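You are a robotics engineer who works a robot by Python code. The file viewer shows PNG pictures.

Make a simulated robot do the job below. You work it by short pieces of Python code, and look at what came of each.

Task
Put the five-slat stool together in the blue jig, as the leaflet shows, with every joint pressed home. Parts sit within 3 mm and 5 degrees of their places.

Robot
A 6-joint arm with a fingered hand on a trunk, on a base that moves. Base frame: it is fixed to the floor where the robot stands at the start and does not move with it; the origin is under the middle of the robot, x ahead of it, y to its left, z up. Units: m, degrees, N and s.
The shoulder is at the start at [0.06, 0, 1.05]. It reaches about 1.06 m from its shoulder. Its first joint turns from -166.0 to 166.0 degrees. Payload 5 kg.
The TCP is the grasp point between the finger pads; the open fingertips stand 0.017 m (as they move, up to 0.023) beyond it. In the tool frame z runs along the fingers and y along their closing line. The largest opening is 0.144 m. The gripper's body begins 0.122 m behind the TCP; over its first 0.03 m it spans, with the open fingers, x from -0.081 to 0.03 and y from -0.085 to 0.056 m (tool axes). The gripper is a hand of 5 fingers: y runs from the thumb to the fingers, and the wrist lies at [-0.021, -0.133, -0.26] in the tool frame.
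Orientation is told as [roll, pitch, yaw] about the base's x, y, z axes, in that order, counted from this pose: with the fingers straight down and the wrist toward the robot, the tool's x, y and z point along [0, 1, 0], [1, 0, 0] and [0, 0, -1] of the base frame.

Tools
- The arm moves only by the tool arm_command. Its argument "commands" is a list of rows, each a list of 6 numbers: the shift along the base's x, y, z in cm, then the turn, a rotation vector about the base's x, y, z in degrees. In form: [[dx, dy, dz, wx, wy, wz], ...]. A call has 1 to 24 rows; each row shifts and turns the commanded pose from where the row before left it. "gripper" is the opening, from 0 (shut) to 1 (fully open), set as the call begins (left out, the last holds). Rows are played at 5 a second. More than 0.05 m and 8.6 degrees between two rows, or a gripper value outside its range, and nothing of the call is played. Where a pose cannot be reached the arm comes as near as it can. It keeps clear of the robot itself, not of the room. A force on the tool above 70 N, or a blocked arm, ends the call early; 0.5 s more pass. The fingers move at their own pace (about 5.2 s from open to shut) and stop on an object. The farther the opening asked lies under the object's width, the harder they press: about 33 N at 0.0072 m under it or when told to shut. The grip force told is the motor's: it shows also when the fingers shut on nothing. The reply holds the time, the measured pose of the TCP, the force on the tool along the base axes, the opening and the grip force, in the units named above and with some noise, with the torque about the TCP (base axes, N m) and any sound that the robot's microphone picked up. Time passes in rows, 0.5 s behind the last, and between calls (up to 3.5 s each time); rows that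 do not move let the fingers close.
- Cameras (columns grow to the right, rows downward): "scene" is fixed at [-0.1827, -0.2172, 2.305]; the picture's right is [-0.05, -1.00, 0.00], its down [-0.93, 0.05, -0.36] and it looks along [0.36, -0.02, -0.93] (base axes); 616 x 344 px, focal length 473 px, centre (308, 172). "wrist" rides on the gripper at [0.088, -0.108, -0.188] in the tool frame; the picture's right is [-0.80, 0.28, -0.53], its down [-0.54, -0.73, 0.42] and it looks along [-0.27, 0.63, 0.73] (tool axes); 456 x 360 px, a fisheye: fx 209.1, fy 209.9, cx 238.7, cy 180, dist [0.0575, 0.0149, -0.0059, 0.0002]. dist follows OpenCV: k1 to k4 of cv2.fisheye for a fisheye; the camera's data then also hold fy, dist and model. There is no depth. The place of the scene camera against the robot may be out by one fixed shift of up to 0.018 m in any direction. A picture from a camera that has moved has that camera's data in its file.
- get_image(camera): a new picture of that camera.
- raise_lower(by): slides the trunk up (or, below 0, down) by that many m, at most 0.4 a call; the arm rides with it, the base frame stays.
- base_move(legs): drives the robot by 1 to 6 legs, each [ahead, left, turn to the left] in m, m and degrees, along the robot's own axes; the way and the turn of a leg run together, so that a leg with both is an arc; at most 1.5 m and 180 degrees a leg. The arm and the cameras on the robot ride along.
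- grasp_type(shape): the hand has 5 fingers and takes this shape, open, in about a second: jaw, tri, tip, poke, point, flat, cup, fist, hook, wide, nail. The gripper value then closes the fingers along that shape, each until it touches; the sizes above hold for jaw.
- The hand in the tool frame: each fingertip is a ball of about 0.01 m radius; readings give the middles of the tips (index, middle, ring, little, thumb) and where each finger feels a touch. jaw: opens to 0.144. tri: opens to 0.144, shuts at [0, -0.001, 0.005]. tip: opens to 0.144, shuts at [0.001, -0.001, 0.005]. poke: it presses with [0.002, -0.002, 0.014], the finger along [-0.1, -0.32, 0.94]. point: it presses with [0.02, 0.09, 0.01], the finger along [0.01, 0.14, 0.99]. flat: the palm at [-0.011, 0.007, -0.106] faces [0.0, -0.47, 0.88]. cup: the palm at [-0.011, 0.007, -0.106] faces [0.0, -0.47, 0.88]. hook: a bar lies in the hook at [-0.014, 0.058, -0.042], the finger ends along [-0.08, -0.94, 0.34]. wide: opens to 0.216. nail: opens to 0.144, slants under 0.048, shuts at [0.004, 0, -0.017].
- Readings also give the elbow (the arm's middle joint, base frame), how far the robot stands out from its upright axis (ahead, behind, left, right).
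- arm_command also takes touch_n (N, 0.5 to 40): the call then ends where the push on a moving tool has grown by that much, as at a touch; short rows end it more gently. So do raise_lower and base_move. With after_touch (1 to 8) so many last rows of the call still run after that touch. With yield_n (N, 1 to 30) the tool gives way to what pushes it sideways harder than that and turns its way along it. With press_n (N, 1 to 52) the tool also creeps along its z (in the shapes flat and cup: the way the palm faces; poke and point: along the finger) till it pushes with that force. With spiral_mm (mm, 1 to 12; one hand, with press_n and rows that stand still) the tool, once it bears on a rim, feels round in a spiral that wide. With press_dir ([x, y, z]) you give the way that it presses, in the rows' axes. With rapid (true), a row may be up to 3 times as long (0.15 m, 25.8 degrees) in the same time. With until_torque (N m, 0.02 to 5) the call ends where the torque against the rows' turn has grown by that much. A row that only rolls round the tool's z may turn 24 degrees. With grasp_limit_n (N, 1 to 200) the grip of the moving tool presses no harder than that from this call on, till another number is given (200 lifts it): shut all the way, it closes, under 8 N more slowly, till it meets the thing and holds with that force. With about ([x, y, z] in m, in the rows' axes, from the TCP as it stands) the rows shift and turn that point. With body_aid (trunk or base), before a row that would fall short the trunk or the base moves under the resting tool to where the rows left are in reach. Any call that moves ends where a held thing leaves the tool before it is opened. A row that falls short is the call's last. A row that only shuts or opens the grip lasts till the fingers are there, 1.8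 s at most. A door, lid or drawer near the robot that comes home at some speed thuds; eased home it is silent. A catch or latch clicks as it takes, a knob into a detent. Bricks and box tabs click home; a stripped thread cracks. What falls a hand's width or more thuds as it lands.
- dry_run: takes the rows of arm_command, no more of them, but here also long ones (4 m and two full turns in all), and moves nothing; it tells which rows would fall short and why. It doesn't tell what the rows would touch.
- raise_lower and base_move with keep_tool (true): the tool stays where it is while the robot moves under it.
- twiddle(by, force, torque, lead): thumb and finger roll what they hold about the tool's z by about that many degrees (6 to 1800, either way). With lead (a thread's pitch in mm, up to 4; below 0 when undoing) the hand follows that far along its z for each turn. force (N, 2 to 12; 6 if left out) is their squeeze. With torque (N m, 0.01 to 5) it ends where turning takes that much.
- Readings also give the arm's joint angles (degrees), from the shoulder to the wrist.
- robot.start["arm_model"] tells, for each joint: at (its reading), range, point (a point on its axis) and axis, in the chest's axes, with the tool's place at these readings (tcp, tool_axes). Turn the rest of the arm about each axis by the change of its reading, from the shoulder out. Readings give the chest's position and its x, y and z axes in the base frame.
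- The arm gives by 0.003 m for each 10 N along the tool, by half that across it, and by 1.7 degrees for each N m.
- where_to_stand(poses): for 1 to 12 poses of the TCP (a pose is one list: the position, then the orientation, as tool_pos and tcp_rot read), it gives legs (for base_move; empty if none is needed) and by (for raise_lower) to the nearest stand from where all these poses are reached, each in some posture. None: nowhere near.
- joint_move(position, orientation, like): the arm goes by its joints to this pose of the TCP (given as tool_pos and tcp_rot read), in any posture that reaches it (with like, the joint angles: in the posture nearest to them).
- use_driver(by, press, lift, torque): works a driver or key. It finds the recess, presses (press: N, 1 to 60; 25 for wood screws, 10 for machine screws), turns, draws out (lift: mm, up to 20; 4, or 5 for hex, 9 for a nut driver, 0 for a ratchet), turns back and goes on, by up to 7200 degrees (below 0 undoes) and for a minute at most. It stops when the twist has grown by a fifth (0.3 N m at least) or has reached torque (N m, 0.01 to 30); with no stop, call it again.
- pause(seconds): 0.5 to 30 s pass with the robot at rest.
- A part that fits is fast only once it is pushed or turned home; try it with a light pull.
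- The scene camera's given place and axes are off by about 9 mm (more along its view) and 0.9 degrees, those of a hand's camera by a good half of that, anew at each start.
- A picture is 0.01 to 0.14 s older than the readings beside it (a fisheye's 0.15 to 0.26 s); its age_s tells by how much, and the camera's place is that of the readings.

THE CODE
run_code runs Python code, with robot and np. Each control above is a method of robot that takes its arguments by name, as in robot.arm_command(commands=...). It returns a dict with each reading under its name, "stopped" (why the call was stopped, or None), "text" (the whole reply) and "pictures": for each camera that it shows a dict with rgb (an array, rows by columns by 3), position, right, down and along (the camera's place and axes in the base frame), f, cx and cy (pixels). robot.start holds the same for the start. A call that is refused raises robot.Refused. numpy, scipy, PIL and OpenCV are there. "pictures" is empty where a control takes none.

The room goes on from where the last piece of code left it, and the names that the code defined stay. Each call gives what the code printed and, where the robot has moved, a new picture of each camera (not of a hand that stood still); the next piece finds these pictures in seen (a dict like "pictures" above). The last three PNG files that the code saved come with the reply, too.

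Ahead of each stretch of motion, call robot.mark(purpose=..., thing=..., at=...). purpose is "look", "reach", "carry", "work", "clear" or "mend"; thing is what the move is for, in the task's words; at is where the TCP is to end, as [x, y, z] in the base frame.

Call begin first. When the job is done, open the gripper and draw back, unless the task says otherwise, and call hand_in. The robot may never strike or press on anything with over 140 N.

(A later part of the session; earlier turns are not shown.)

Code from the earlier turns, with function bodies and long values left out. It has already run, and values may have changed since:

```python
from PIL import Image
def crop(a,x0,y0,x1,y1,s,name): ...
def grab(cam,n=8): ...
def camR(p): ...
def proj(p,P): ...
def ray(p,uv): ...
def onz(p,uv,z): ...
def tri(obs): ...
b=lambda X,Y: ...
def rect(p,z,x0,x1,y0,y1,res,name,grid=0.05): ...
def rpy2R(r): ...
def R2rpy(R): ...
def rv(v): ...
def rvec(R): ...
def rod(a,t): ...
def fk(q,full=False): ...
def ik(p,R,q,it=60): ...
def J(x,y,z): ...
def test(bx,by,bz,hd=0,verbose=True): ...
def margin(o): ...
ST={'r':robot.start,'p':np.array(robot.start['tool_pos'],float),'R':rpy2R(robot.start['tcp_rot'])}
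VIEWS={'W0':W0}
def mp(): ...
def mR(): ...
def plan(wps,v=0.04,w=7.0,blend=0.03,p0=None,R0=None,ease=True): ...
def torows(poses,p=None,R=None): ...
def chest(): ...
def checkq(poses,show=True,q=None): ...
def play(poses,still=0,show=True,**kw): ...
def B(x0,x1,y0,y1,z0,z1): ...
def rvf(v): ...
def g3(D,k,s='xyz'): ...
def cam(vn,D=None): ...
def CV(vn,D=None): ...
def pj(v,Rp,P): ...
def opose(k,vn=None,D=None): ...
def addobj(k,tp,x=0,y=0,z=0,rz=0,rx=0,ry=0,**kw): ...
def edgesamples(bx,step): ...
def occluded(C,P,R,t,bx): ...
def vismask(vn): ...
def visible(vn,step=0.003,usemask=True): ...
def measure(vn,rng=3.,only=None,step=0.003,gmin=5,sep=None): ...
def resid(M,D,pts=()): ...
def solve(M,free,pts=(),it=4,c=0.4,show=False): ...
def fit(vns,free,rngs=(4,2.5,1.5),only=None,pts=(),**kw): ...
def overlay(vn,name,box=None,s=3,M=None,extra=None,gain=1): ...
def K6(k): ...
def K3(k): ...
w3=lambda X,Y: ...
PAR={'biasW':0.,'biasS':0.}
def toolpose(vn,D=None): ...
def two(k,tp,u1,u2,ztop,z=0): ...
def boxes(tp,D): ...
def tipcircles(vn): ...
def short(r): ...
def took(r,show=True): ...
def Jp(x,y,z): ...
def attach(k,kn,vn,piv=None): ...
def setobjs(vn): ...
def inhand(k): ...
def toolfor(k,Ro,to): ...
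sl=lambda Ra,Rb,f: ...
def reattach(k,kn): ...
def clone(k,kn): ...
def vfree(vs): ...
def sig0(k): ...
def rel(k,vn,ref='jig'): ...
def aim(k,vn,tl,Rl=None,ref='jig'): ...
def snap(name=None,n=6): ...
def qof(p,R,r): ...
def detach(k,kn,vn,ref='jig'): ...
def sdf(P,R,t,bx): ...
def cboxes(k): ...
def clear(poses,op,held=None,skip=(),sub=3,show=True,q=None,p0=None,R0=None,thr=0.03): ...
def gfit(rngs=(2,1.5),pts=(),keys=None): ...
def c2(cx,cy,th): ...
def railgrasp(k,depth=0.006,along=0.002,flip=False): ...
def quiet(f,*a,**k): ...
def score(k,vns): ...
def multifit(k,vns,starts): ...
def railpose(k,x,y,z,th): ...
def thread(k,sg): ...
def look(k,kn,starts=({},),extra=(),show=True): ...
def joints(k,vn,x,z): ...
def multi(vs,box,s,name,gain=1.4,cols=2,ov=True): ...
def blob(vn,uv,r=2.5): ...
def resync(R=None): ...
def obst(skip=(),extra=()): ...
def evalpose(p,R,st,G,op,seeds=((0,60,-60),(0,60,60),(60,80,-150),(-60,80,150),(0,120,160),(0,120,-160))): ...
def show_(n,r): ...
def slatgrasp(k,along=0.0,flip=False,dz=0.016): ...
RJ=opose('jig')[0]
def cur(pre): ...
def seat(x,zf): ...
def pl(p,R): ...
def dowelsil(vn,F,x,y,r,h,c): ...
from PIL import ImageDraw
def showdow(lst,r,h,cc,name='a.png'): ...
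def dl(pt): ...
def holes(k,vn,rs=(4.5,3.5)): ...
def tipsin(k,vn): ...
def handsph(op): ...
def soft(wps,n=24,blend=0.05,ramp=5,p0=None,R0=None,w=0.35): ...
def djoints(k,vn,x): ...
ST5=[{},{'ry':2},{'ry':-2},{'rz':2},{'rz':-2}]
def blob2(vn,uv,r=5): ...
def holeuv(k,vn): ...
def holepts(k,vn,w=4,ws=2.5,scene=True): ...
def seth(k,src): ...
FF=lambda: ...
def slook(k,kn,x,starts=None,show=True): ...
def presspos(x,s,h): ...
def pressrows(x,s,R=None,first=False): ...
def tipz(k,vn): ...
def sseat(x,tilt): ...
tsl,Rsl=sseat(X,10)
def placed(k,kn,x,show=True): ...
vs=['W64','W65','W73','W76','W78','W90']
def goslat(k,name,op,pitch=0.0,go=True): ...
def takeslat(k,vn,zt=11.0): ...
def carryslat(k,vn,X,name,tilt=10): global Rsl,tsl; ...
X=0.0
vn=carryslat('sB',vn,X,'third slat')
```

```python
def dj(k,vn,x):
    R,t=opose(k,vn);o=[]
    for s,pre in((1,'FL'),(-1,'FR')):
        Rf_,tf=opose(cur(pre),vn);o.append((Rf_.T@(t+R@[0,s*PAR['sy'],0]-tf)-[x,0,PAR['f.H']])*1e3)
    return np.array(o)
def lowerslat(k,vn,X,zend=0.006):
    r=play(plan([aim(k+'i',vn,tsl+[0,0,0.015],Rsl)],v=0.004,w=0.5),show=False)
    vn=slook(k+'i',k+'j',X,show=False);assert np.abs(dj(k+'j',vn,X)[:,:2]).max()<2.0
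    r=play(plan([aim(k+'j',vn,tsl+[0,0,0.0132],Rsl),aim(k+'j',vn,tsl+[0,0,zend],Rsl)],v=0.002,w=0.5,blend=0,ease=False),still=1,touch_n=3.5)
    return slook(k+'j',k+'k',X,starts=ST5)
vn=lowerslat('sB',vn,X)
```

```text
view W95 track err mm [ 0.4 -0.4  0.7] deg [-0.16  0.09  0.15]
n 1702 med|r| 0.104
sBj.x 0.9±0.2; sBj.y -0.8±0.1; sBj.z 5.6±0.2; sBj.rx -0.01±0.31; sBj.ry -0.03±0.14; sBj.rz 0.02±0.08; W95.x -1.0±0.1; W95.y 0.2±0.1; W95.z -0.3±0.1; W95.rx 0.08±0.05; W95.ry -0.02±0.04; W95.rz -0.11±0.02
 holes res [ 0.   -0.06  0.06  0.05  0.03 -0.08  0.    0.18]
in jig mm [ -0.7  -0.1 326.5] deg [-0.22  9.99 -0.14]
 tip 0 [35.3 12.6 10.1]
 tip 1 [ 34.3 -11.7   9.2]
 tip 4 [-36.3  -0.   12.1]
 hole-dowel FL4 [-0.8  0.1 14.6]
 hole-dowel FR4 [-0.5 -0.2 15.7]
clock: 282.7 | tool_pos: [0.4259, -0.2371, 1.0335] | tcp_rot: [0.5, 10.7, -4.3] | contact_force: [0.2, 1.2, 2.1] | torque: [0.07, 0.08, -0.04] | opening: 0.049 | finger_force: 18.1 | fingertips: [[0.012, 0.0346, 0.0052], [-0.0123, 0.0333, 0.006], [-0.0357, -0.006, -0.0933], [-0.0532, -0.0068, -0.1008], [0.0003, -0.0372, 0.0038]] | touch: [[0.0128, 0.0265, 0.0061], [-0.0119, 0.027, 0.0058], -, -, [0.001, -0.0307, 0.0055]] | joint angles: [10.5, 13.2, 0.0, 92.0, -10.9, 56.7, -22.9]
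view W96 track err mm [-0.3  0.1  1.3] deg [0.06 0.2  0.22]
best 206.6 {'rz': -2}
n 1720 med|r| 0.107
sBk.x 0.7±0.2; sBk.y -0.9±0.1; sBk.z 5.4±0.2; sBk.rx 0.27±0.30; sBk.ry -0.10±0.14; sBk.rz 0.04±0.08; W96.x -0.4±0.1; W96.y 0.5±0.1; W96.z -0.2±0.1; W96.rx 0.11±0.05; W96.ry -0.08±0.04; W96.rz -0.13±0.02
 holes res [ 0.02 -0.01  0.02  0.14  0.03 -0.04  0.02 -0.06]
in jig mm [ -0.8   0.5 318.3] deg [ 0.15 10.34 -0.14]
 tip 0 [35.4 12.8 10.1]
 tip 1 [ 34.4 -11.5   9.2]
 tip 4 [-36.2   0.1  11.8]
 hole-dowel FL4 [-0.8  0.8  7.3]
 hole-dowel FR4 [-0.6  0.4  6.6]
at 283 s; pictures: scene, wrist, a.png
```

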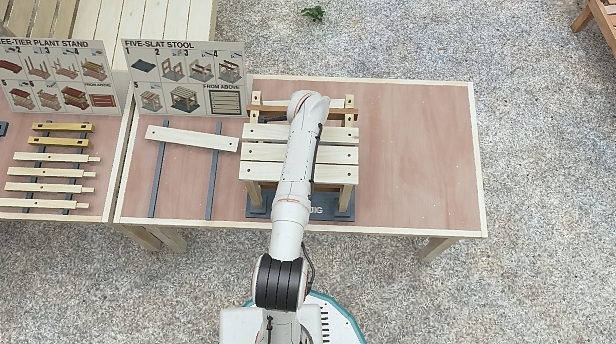

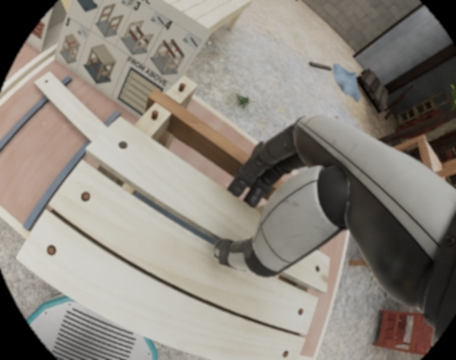

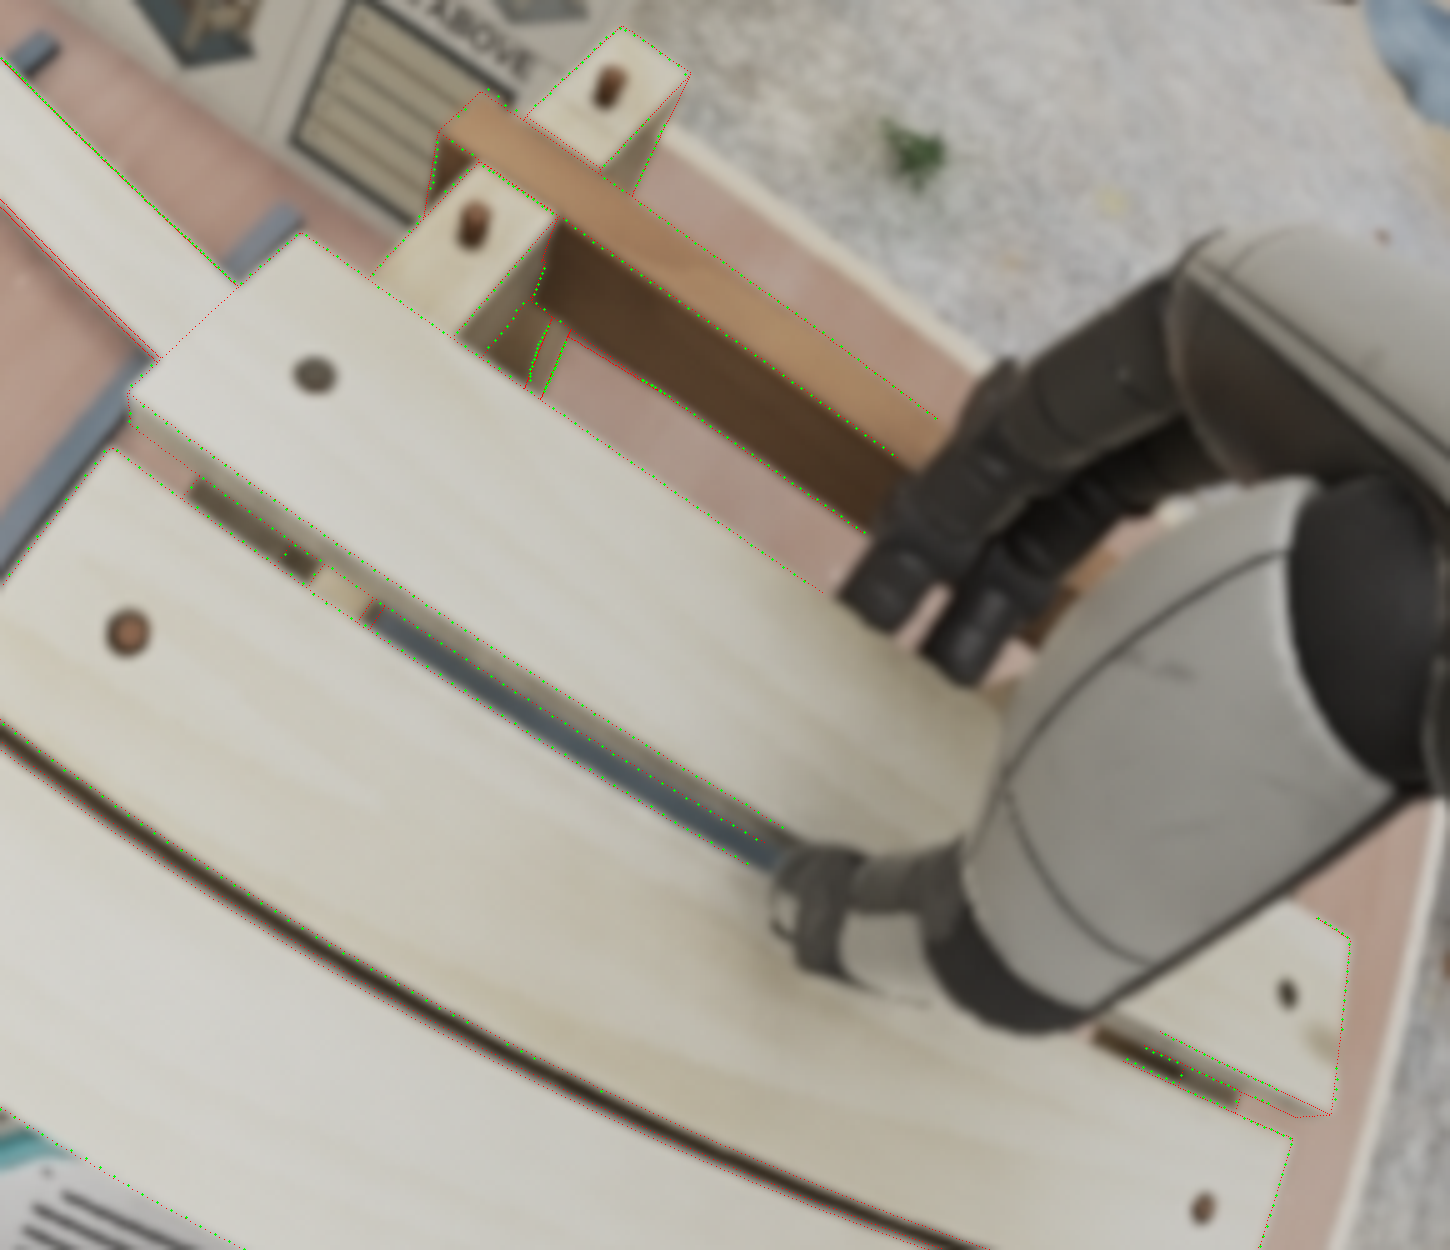

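```python
def release(name,op=0.45):
    p0=ST['p'].copy();R0=ST['R'].copy()
    robot.mark(purpose='clear',thing=name,at=[float(x) for x in p0+[0,0,0.013]])
    return play([(p0+[0,0,z],R0) for z in(0.0005,0.001,0.001,0.005,0.013)],gripper=op)
r=release('third slat')
vn=placed('sBk','S3',X)
def drawlines(vn,lines,box,s,name,gain=1):
    a=VIEWS[vn]['rgb'];im=Image.fromarray(np.clip(a,0,255).astype(np.uint8)).crop(box).resize(((box[2]-box[0])*s,(box[3]-box[1])*s),Image.BICUBIC);d=ImageDraw.Draw(im)
    for A_,B_,col in lines:
        d.line([tuple((proj(CV(vn),A_+(B_-A_)*f)-box[:2])*s) for f in np.linspace(0,1,30)],fill=col)
    im.save(name)
L=[(Jp(x,0.2,0),Jp(x,0.7,0),c) for x,c in((0.19,'red'),(0.21,'green'),(0.23,'blue'))]
drawlines('W91',L,(130,0,400,150),5,'b.png');drawlines('SW91',L,(100,20,280,160),6,'c.png')
goslat('sA','fourth slat',0.45,go=False)
```

```text
clock: 284.9 | tool_pos: [0.4246, -0.238, 1.0464] | tcp_rot: [0.5, 10.6, -4.3] | contact_force: [-0.3, -0.3, 0.0] | torque: [0.0, -0.01, 0.0] | opening: 0.0643 | finger_force: 0.1 | fingertips: [[0.0121, 0.042, 0.0063], [-0.0115, 0.043, 0.006], [-0.0356, -0.0098, -0.0787], [-0.0512, -0.0115, -0.0882], [-0.0004, -0.0437, 0.0049]] | joint angles: [10.5, 12.8, 0.0, 90.9, -11.5, 58.5, -23.4]
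view W97 track err mm [-1.  -0.4  1. ] deg [0.08 0.1  0.13]
n 1467 med|r| 0.118
S3.x -1.0±0.2; S3.y 0.1±0.3; S3.z 311.7±0.4; S3.rx 0.11±0.24; S3.ry -0.66±0.74; S3.rz -0.17±0.10; W97.x -0.2±0.1; W97.y 0.5±0.1; W97.z -3.5±0.1; W97.rx 0.09±0.05; W97.ry -0.03±0.04; W97.rz -0.04±0.03
 hole-dowel FL4 [-0.9  0.3  0.6]
 hole-dowel FR4 [-0.8  0.   0.1]
0 [0.004 0.011 0.359] [  9.  12.  90. -13.  60. -22.] dq1  tips-S3 11 tips-S2 17
1 [0.008 0.04  0.371] [  6.  12.  88. -15.  61. -18.] dq4  tips-S3 21 tips-S2 30
2 [0.014 0.081 0.372] [  2.  13.  88. -18.  60. -11.] dq6  tips-S3 30
3 [0.021 0.122 0.371] [ -3.  14.  87. -21.  60.  -5.] dq6  tips-FL4 27
4 [0.028 0.162 0.371] [ -7.  15.  85. -25.  60.   2.] dq6  tips-FL4 26
5 [0.034 0.203 0.371] [-11.  18.  82. -28.  60.   8.] dq5  tips-FL4 29
6 [0.041 0.244 0.37 ] [-15.  20.  79. -32.  61.  13.] dq5  tips-RUF 47
7 [0.048 0.283 0.368] [-19.  23.  75. -35.  63.  18.] dq4  tips-RUF 76
8 [0.055 0.312 0.347] [-22.  27.  73. -37.  61.  23.] dq5  fingers-S3 100
9 [0.063 0.333 0.313] [-23.  30.  73. -39.  58.  29.] dq5  tips-leaflet 89
10 [0.072 0.353 0.278] [-25.  34.  73. -41.  55.  34.] dq5  fingers-leaflet 68
11 [0.08  0.373 0.243] [-26.  38.  71. -44.  52.  40.] dq5  fingers-leaflet 48
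12 [0.088 0.392 0.208] [-28.  42.  69. -46.  50.  45.] dq5  fingers-leaflet 37
13 [0.095 0.401 0.169] [-28.  46.  68. -48.  48.  49.] dq4  fingers-leaflet 31
14 [0.101 0.404 0.128] [-28.  50.  67. -49.  45.  53.] dq3  fingers-leaflet 25
15 [0.106 0.407 0.088] [-28.  55.  66. -51.  42.  56.] dq4  fingers-leaflet 19
16 [0.11  0.409 0.061] [-28.  58.  64. -52.  41.  58.] dq3  fingers-leaflet 15 tips-sA 22
17 [0.112 0.41  0.047] [-28.  59.  63. -52.  40.  59.] dq1  tips-sA 12 fingers-leaflet 13
every row is in reach
fingertips at the last pose, as now be
at 285 s; pictures: scene, wrist, a.png, b.png, c.png
```

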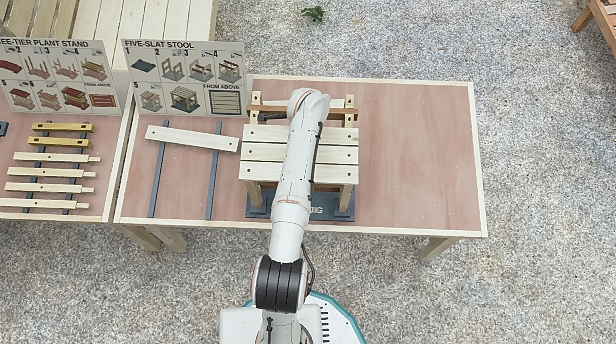

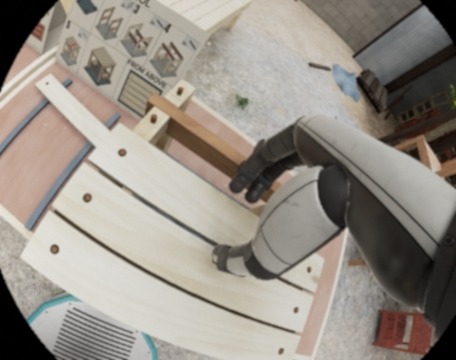

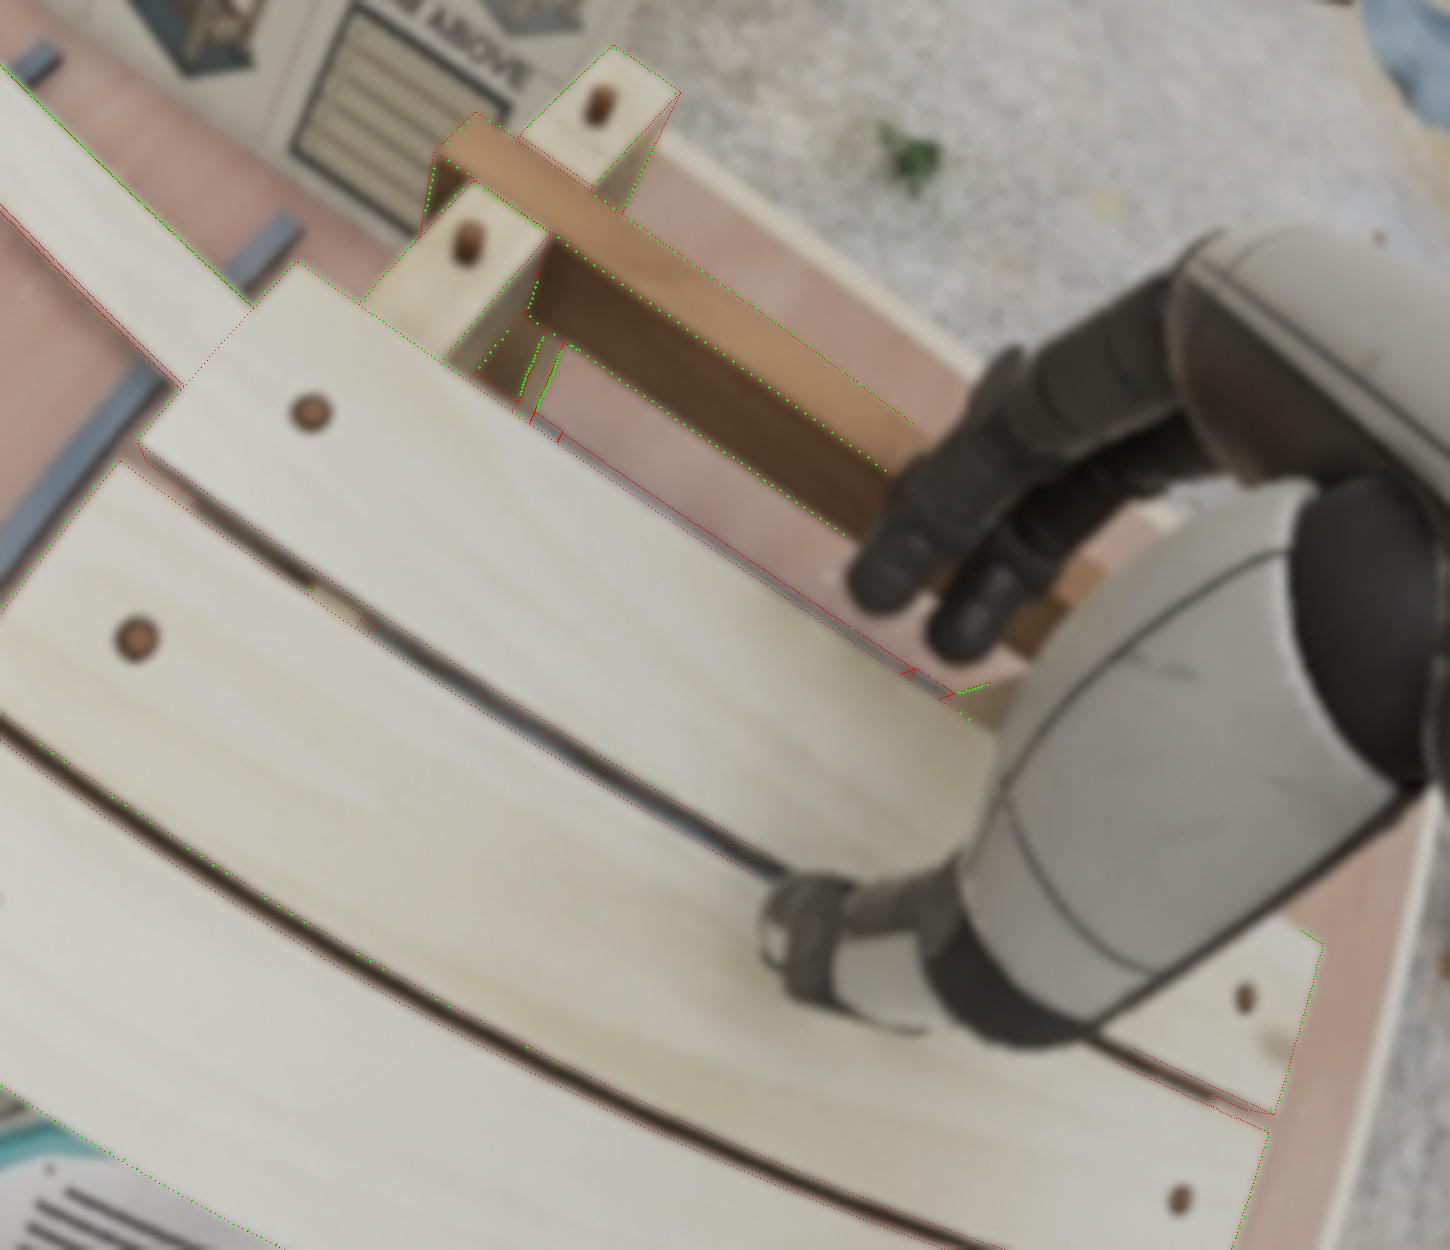

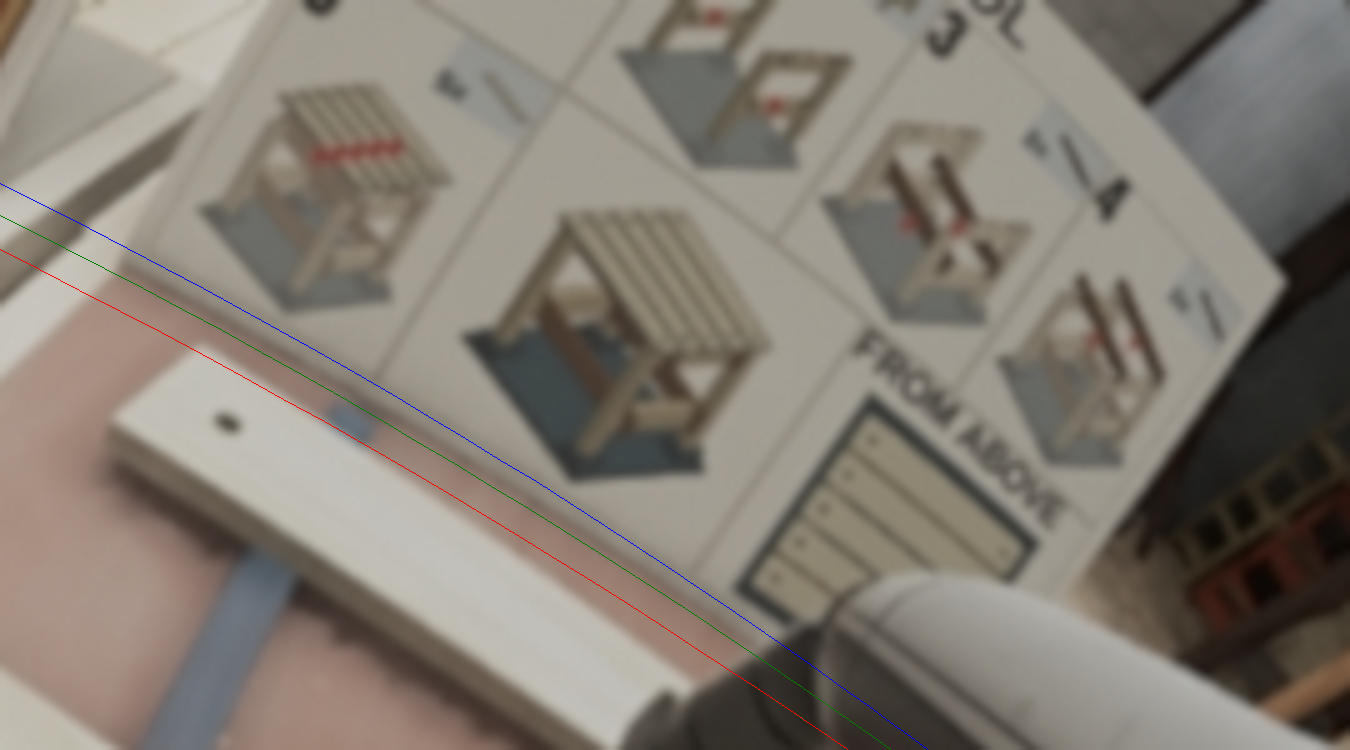

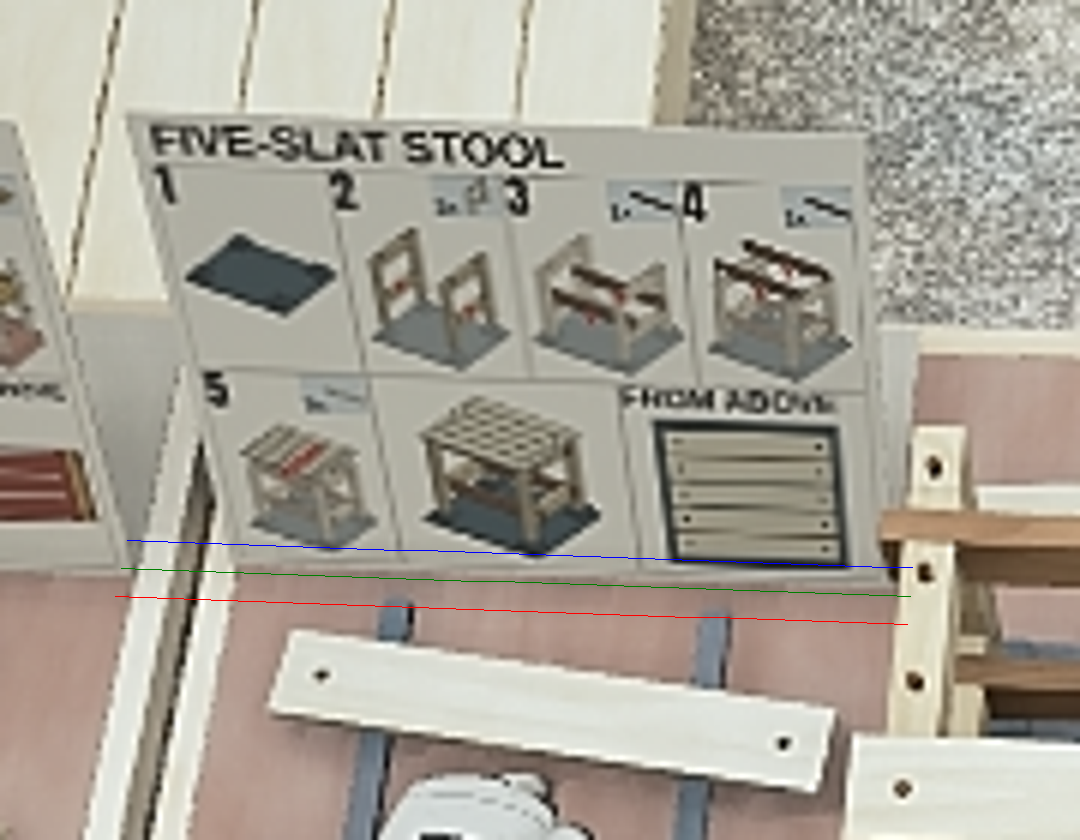

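```python
vn=goslat('sA','fourth slat',0.45)
```

```text
0 [0.004 0.011 0.359] [  9.  12.  90. -13.  60. -22.] dq1  tips-S3 11 tips-S2 17
1 [0.008 0.04  0.371] [  6.  12.  88. -15.  61. -18.] dq4  tips-S3 21 tips-S2 30
2 [0.014 0.081 0.372] [  2.  13.  88. -18.  60. -11.] dq6  tips-S3 30
3 [0.021 0.122 0.371] [ -3.  14.  87. -21.  60.  -5.] dq6  tips-FL4 27
4 [0.028 0.162 0.371] [ -7.  15.  85. -25.  60.   2.] dq6  tips-FL4 26
5 [0.034 0.203 0.371] [-11.  18.  82. -28.  60.   8.] dq5  tips-FL4 29
6 [0.041 0.244 0.37 ] [-15.  20.  79. -32.  61.  13.] dq5  tips-RUF 47
7 [0.048 0.283 0.368] [-19.  23.  75. -35.  63.  18.] dq4  tips-RUF 76
8 [0.055 0.312 0.347] [-22.  27.  73. -37.  61.  23.] dq5  fingers-S3 100
9 [0.063 0.333 0.313] [-23.  30.  73. -39.  58.  29.] dq5  tips-leaflet 89
10 [0.072 0.353 0.278] [-25.  34.  73. -41.  55.  34.] dq5  fingers-leaflet 68
11 [0.08  0.373 0.243] [-26.  38.  71. -44.  52.  40.] dq5  fingers-leaflet 48
12 [0.088 0.392 0.208] [-28.  42.  69. -46.  50.  45.] dq5  fingers-leaflet 37
13 [0.095 0.401 0.169] [-28.  46.  68. -48.  48.  49.] dq4  fingers-leaflet 31
14 [0.101 0.404 0.128] [-28.  50.  67. -49.  45.  53.] dq3  fingers-leaflet 25
15 [0.106 0.407 0.088] [-28.  55.  66. -51.  42.  56.] dq4  fingers-leaflet 19
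16 [0.11  0.409 0.061] [-28.  58.  64. -52.  41.  58.] dq3  fingers-leaflet 15 tips-sA 22
17 [0.112 0.41  0.047] [-28.  59.  63. -52.  40.  59.] dq1  tips-sA 12 fingers-leaflet 13
every row is in reach
fingertips at the last pose, as now be
clock: 289.1 | tool_pos: [0.5705, 0.1625, 0.7471] | tcp_rot: [0.1, 0.2, -11.2] | contact_force: [0.0, 0.5, -0.7] | torque: [-0.03, 0.0, -0.01] | opening: 0.064 | finger_force: 0.1 | fingertips: [[0.0121, 0.042, 0.0063], [-0.0115, 0.043, 0.006], [-0.0356, -0.0098, -0.0787], [-0.0512, -0.0115, -0.0882], [-0.0004, -0.0437, 0.0049]] | joint angles: [-28.0, 59.4, 0.0, 63.0, -51.9, 40.4, 58.8]
view W98 track err mm [-0.8  2.4 -0.8] deg [0.08 0.2  0.08]
n 1674 med|r| 0.129
sA2.x 571.1±0.4; sA2.y 159.8±0.4; sA2.rz -12.03±0.10; sA2.z 11.6±0.4; W98.x -0.6±0.4; W98.y -1.1±0.4; W98.z -0.5±0.4; W98.rx -0.04±0.09; W98.ry -0.02±0.08; W98.rz -0.04±0.08
 tip 0 [40.1 14.4 28. ]
 tip 1 [41.4 -9.2 28.3]
 tip 4 [-45.4   0.7  29.7]
at 289 s; pictures: scene, wrist, a.png
```

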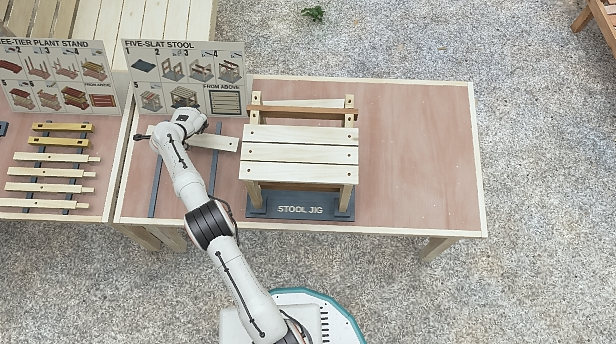

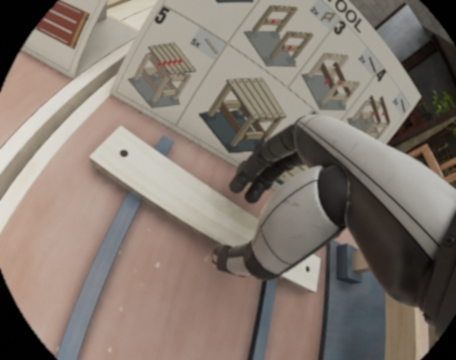

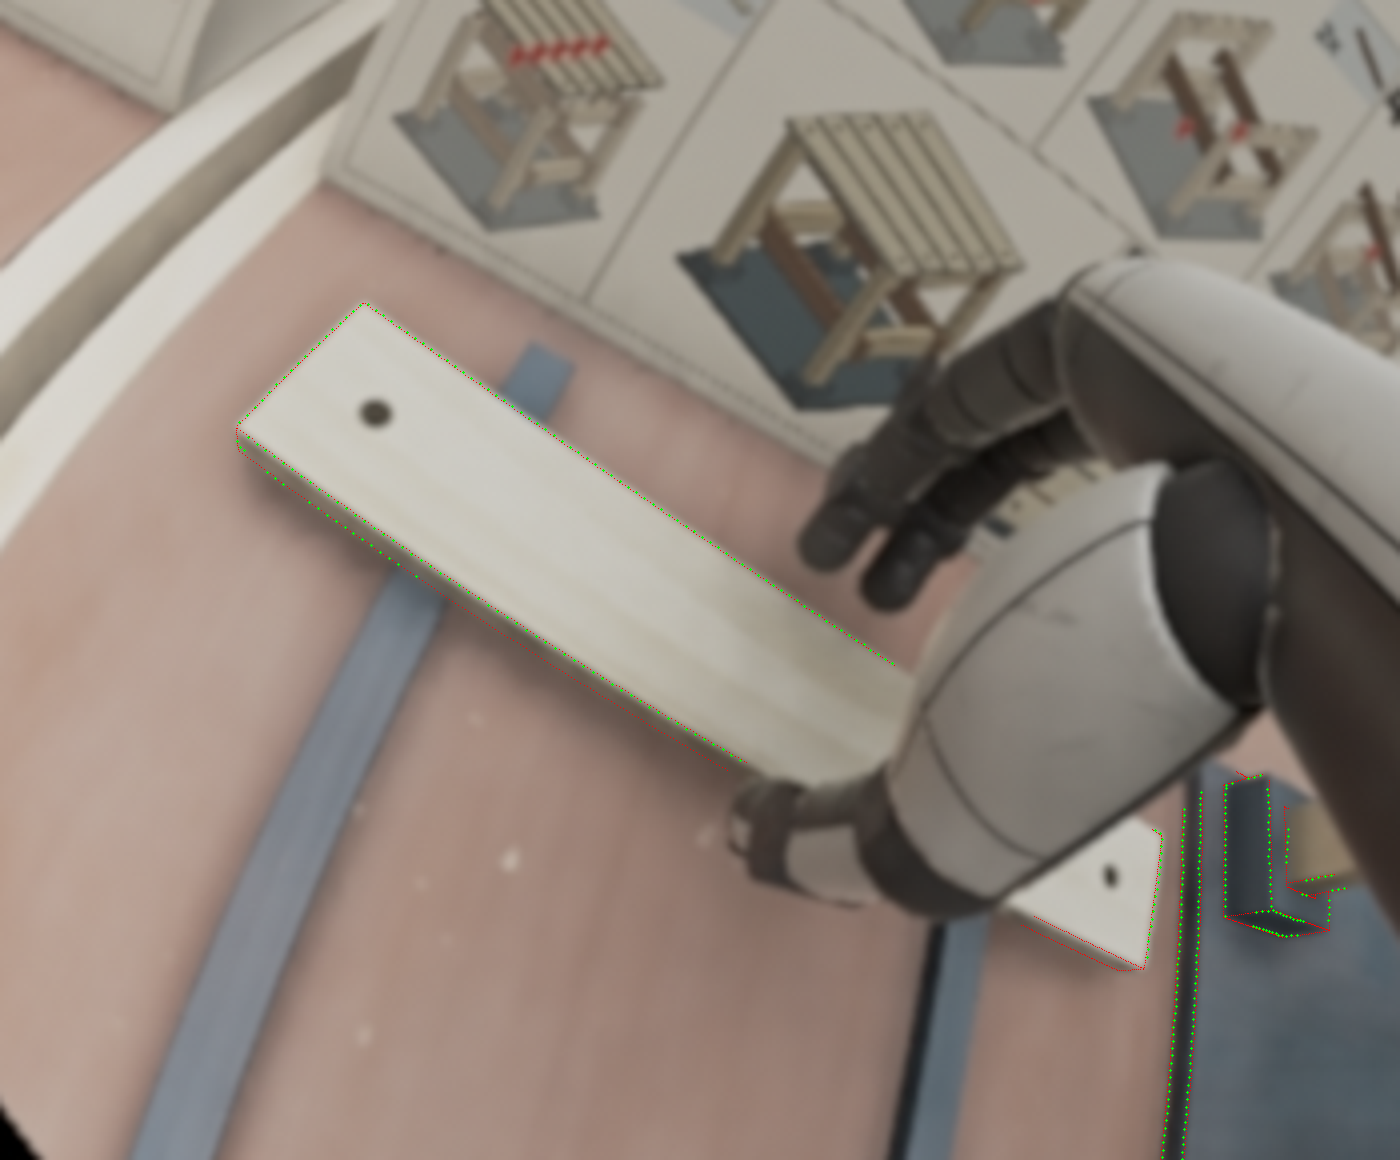

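```python
vn=takeslat('sA',vn,zt=10.6)
```

```text
view W99 track err mm [-1.2  1.3 -0.9] deg [0.09 0.25 0.05]
 tip 0 [43.4 14.4  9.7]
 tip 1 [44.8 -9.2 10. ]
 tip 4 [-42.1   0.7  11.4]
clock: 292.7 | tool_pos: [0.5734, 0.162, 0.7279] | tcp_rot: [0.1, 0.3, -11.2] | contact_force: [-0.4, 0.3, 0.6] | mean force: [-0.11, 0.27, 0.06] | torque: [-0.01, 0.03, -0.01] | opening: 0.0498 | finger_force: 18.6 | fingertips: [[0.0136, 0.0326, 0.0065], [-0.0122, 0.0332, 0.0052], [-0.0358, -0.0087, -0.0904], [-0.0517, -0.0089, -0.0975], [0.0004, -0.0385, 0.0039]] | touch: [[0.0124, 0.0254, 0.0062], [-0.0117, 0.0265, 0.0049], -, -, [-0.0005, -0.03, 0.0051]] | joint angles: [-27.7, 61.5, 0.0, 61.9, -52.5, 39.3, 60.1]
view W100 track err mm [-1.1  1.5 -0.8] deg [0.11 0.31 0.05]
best 173.6 {}
n 1647 med|r| 0.128
sA3.x 570.5±0.4; sA3.y 159.8±0.4; sA3.z 11.9±0.5; sA3.rx 0.06±0.18; sA3.ry -0.41±0.33; sA3.rz -11.58±0.12; W100.x 0.1±0.3; W100.y -1.4±0.4; W100.z -0.2±0.4; W100.rx -0.02±0.10; W100.ry -0.11±0.09; W100.rz -0.00±0.08
 tip 0 [34.5 14.5  8.6]
 tip 1 [ 35.3 -11.3   9.9]
 tip 4 [-36.4   0.9  12. ]
at 293 s; pictures: scene, wrist
```

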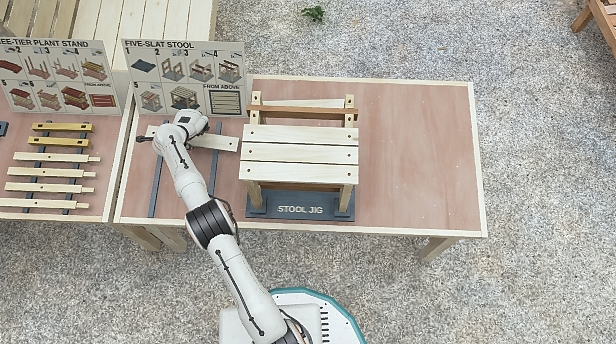

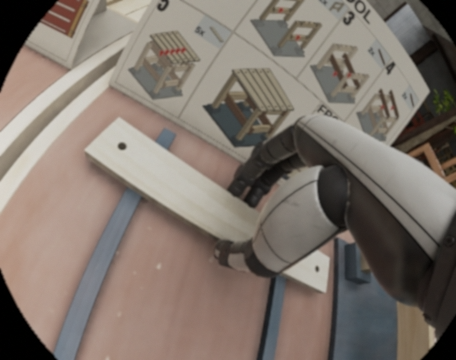

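```python
X=0.061
vn=carryslat('sA',vn,X,'fourth slat',tilt=6.7)
```

```text
0 [0.114 0.409 0.034] [-28.  60.  63. -53.  39.  61.] dq1  tips-table 13 fingers-leaflet 14 held-table 14
1 [0.114 0.409 0.047] [-28.  59.  63. -52.  40.  59.] dq1  fingers-leaflet 14 tips-table 21 held-table 23
2 [0.113 0.409 0.069] [-28.  57.  64. -51.  41.  57.] dq2  fingers-leaflet 15
3 [0.11  0.409 0.098] [-28.  54.  65. -49.  43.  53.] dq3  fingers-leaflet 17
4 [0.104 0.408 0.135] [-28.  50.  66. -47.  46.  49.] dq4  fingers-leaflet 20
5 [0.098 0.406 0.174] [-28.  47.  66. -45.  49.  44.] dq4  fingers-leaflet 26
6 [0.091 0.405 0.213] [-28.  44.  65. -43.  53.  39.] dq4  fingers-leaflet 32
7 [0.085 0.404 0.252] [-28.  41.  64. -42.  58.  35.] dq4  fingers-leaflet 37
8 [0.079 0.403 0.292] [-28.  39.  61. -41.  63.  30.] dq4  fingers-leaflet 56
9 [0.072 0.402 0.331] [-28.  38.  58. -41.  68.  25.] dq5  held-RUF 58
10 [0.067 0.396 0.365] [-27.  37.  55. -41.  73.  20.] dq4  held-RUF 58
11 [0.064 0.371 0.379] [-25.  34.  57. -40.  73.  18.] dq2  held-S3 50
12 [0.064 0.333 0.381] [-22.  30.  63. -37.  70.  16.] dq5  held-S3 42
13 [0.064 0.293 0.38 ] [-19.  27.  68. -34.  67.  13.] dq4  held-FL4 42
14 [0.065 0.253 0.38 ] [-15.  24.  72. -31.  65.   9.] dq3  held-S3 42
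15 [0.065 0.213 0.379] [-12.  22.  75. -28.  63.   5.] dq4  held-S3 42
16 [0.065 0.174 0.379] [ -8.  21.  77. -25.  62.   1.] dq4  tips-FL4 41
17 [0.065 0.134 0.379] [ -4.  19.  78. -22.  61.  -4.] dq5  tips-FL4 39
18 [0.065 0.094 0.378] [  0.  19.  79. -19.  60. -10.] dq5  tips-FL4 39
19 [0.065 0.057 0.377] [  4.  19.  79. -17.  60. -15.] dq5  tips-S3 41
20 [0.065 0.03  0.372] [  7.  19.  79. -15.  60. -18.] dq3  held-FR4 34
21 [0.065 0.014 0.362] [  9.  19.  80. -13.  59. -20.] dq1  tips-S3 26 held-FR4 26 held-S3 27 tips-RUF 30
22 [0.065 0.004 0.354] [ 10.  20.  81. -12.  58. -21.] dq1  tips-S3 18 held-S3 19 tips-RUF 21 held-RUF 24
23 [0.065 0.001 0.35 ] [ 10.  20.  81. -12.  57. -22.] dq0  tips-S3 14 held-S3 16 tips-RUF 18 held-RUF 20
every row is in reach
fingertips at the last pose, as now be
clock: 298.4 | tool_pos: [0.4878, -0.244, 1.052] | tcp_rot: [-0.1, 7.2, -5.4] | contact_force: [0.1, 0.4, -1.5] | torque: [0.0, -0.03, -0.01] | opening: 0.0497 | finger_force: 18.0 | fingertips: [[0.0135, 0.0324, 0.0052], [-0.0121, 0.0334, 0.0046], [-0.035, -0.0069, -0.0931], [-0.0522, -0.0084, -0.0996], [0.0004, -0.0385, 0.0039]] | touch: [[0.0123, 0.0268, 0.0057], [-0.0115, 0.026, 0.0057], -, -, [0.0001, -0.0302, 0.0053]] | joint angles: [9.7, 20.2, 0.0, 80.9, -12.7, 57.4, -20.8]
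view W101 track err mm [-0.2 -1.3  1.2] deg [-0.15  0.13 -0.37]
best 141.1 {}
n 1119 med|r| 0.103
sAi.x 0.4±0.2; sAi.y -2.0±0.2; sAi.z 5.7±0.2; sAi.rx -0.64±0.37; sAi.ry 0.00±0.15; sAi.rz 0.15±0.09; W101.x -0.4±0.1; W101.y 0.1±0.1; W101.z -1.1±0.2; W101.rx 0.09±0.07; W101.ry 0.01±0.04; W101.rz 0.06±0.03
 holes res [-0.05 -0.09  0.14 -0.05  0.02 -0.1   0.26  0.13]
in jig mm [ 61.1  -1.4 335.3] deg [-0.1   5.99 -0.69]
 tip 0 [34.3 14.5  9.7]
 tip 1 [ 35.5 -11.1  10.3]
 tip 4 [-36.5   0.7  12.6]
 hole-dowel FL4 [ 1.4 -1.1 23.6]
 hole-dowel FR4 [-1.  -1.3 24.3]
at 298 s; pictures: scene, wrist, a.png
```

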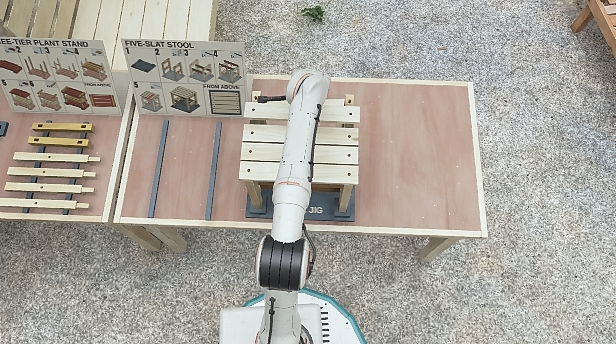

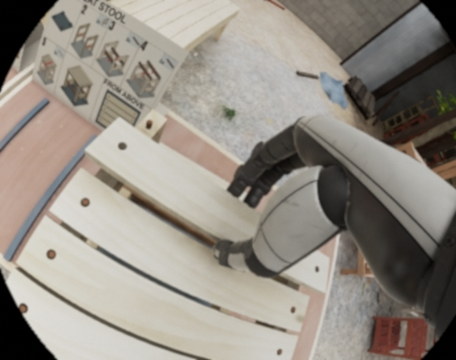

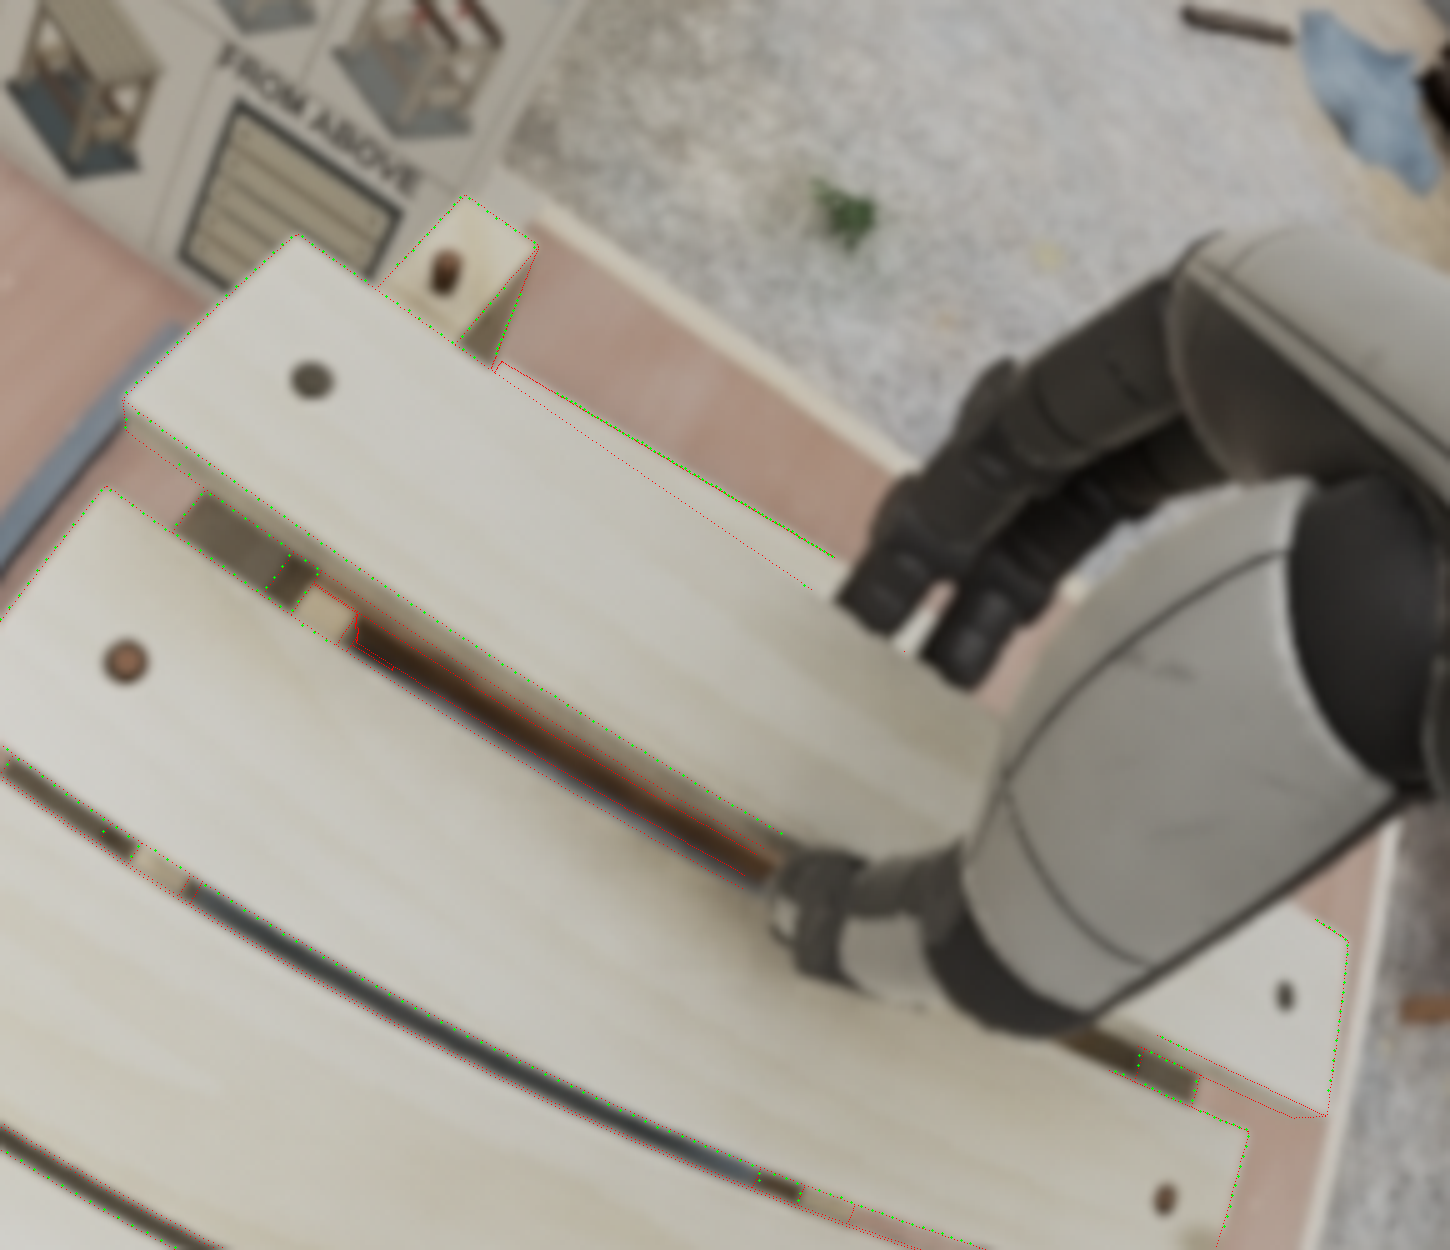

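```python
vn=lowerslat('sA',vn,X,zend=0.0073)
```

```text
view W102 track err mm [-0.4  0.5  1.1] deg [ 0.14  0.04 -0.33]
n 1185 med|r| 0.098
sAj.x 0.4±0.2; sAj.y -2.0±0.1; sAj.z 5.7±0.2; sAj.rx 0.13±0.33; sAj.ry -0.09±0.14; sAj.rz 0.04±0.08; W102.x -0.5±0.1; W102.y -0.4±0.1; W102.z 0.0±0.1; W102.rx 0.10±0.06; W102.ry -0.01±0.04; W102.rz 0.07±0.03
 holes res [-0.08 -0.08  0.1  -0.05  0.08 -0.07  0.23  0.08]
in jig mm [ 60.1   1.3 327.4] deg [ 0.22  6.74 -0.17]
 tip 0 [34.3 14.4  9.8]
 tip 1 [ 35.5 -11.2  10.4]
 tip 4 [-36.5   0.6  12.5]
 hole-dowel FL4 [-0.9  1.6 16.5]
 hole-dowel FR4 [-0.8  1.4 15.4]
clock: 301.4 | tool_pos: [0.4883, -0.2414, 1.036] | tcp_rot: [0.3, 8.0, -4.9] | contact_force: [0.6, -1.3, 0.8] | torque: [0.0, 0.08, 0.03] | opening: 0.0497 | finger_force: 18.1 | fingertips: [[0.0132, 0.0332, 0.0061], [-0.0121, 0.0334, 0.0046], [-0.035, -0.0069, -0.0931], [-0.0522, -0.0084, -0.0996], [0.0004, -0.0385, 0.0039]] | touch: [[0.0128, 0.0265, 0.0057], [-0.0118, 0.0261, 0.0064], -, -, [0.0001, -0.0303, 0.0052]] | joint angles: [9.8, 21.1, 0.0, 81.7, -11.5, 56.4, -21.5] | stopped in row 6: the force on the tool changed by as much as was asked; the commanded pose now lies on the row's line, as far along as the tool got
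view W103 track err mm [-0.4 -0.4  0.7] deg [-0.03  0.04  0.04]
best 166.8 {'ry': -2}
n 1143 med|r| 0.104
sAk.x 0.4±0.2; sAk.y -2.0±0.1; sAk.z 5.7±0.2; sAk.rx 0.10±0.37; sAk.ry -0.10±0.15; sAk.rz 0.01±0.08; W103.x -1.4±0.1; W103.y -0.6±0.1; W103.z -1.0±0.1; W103.rx 0.11±0.07; W103.ry 0.02±0.04; W103.rz 0.07±0.02
 holes res [-0.09 -0.05  0.18 -0.06  0.06 -0.1   0.33  0.13]
in jig mm [ 60.3   0.2 319.8] deg [ 0.13  7.04 -0.18]
 tip 0 [35.  14.1  9. ]
 tip 1 [ 35.5 -11.2  10.4]
 tip 4 [-36.5   0.6  12.4]
 hole-dowel FL4 [-0.6  0.5  8.7]
 hole-dowel FR4 [-0.6  0.3  8. ]
at 301 s; pictures: scene, wrist, a.png
```

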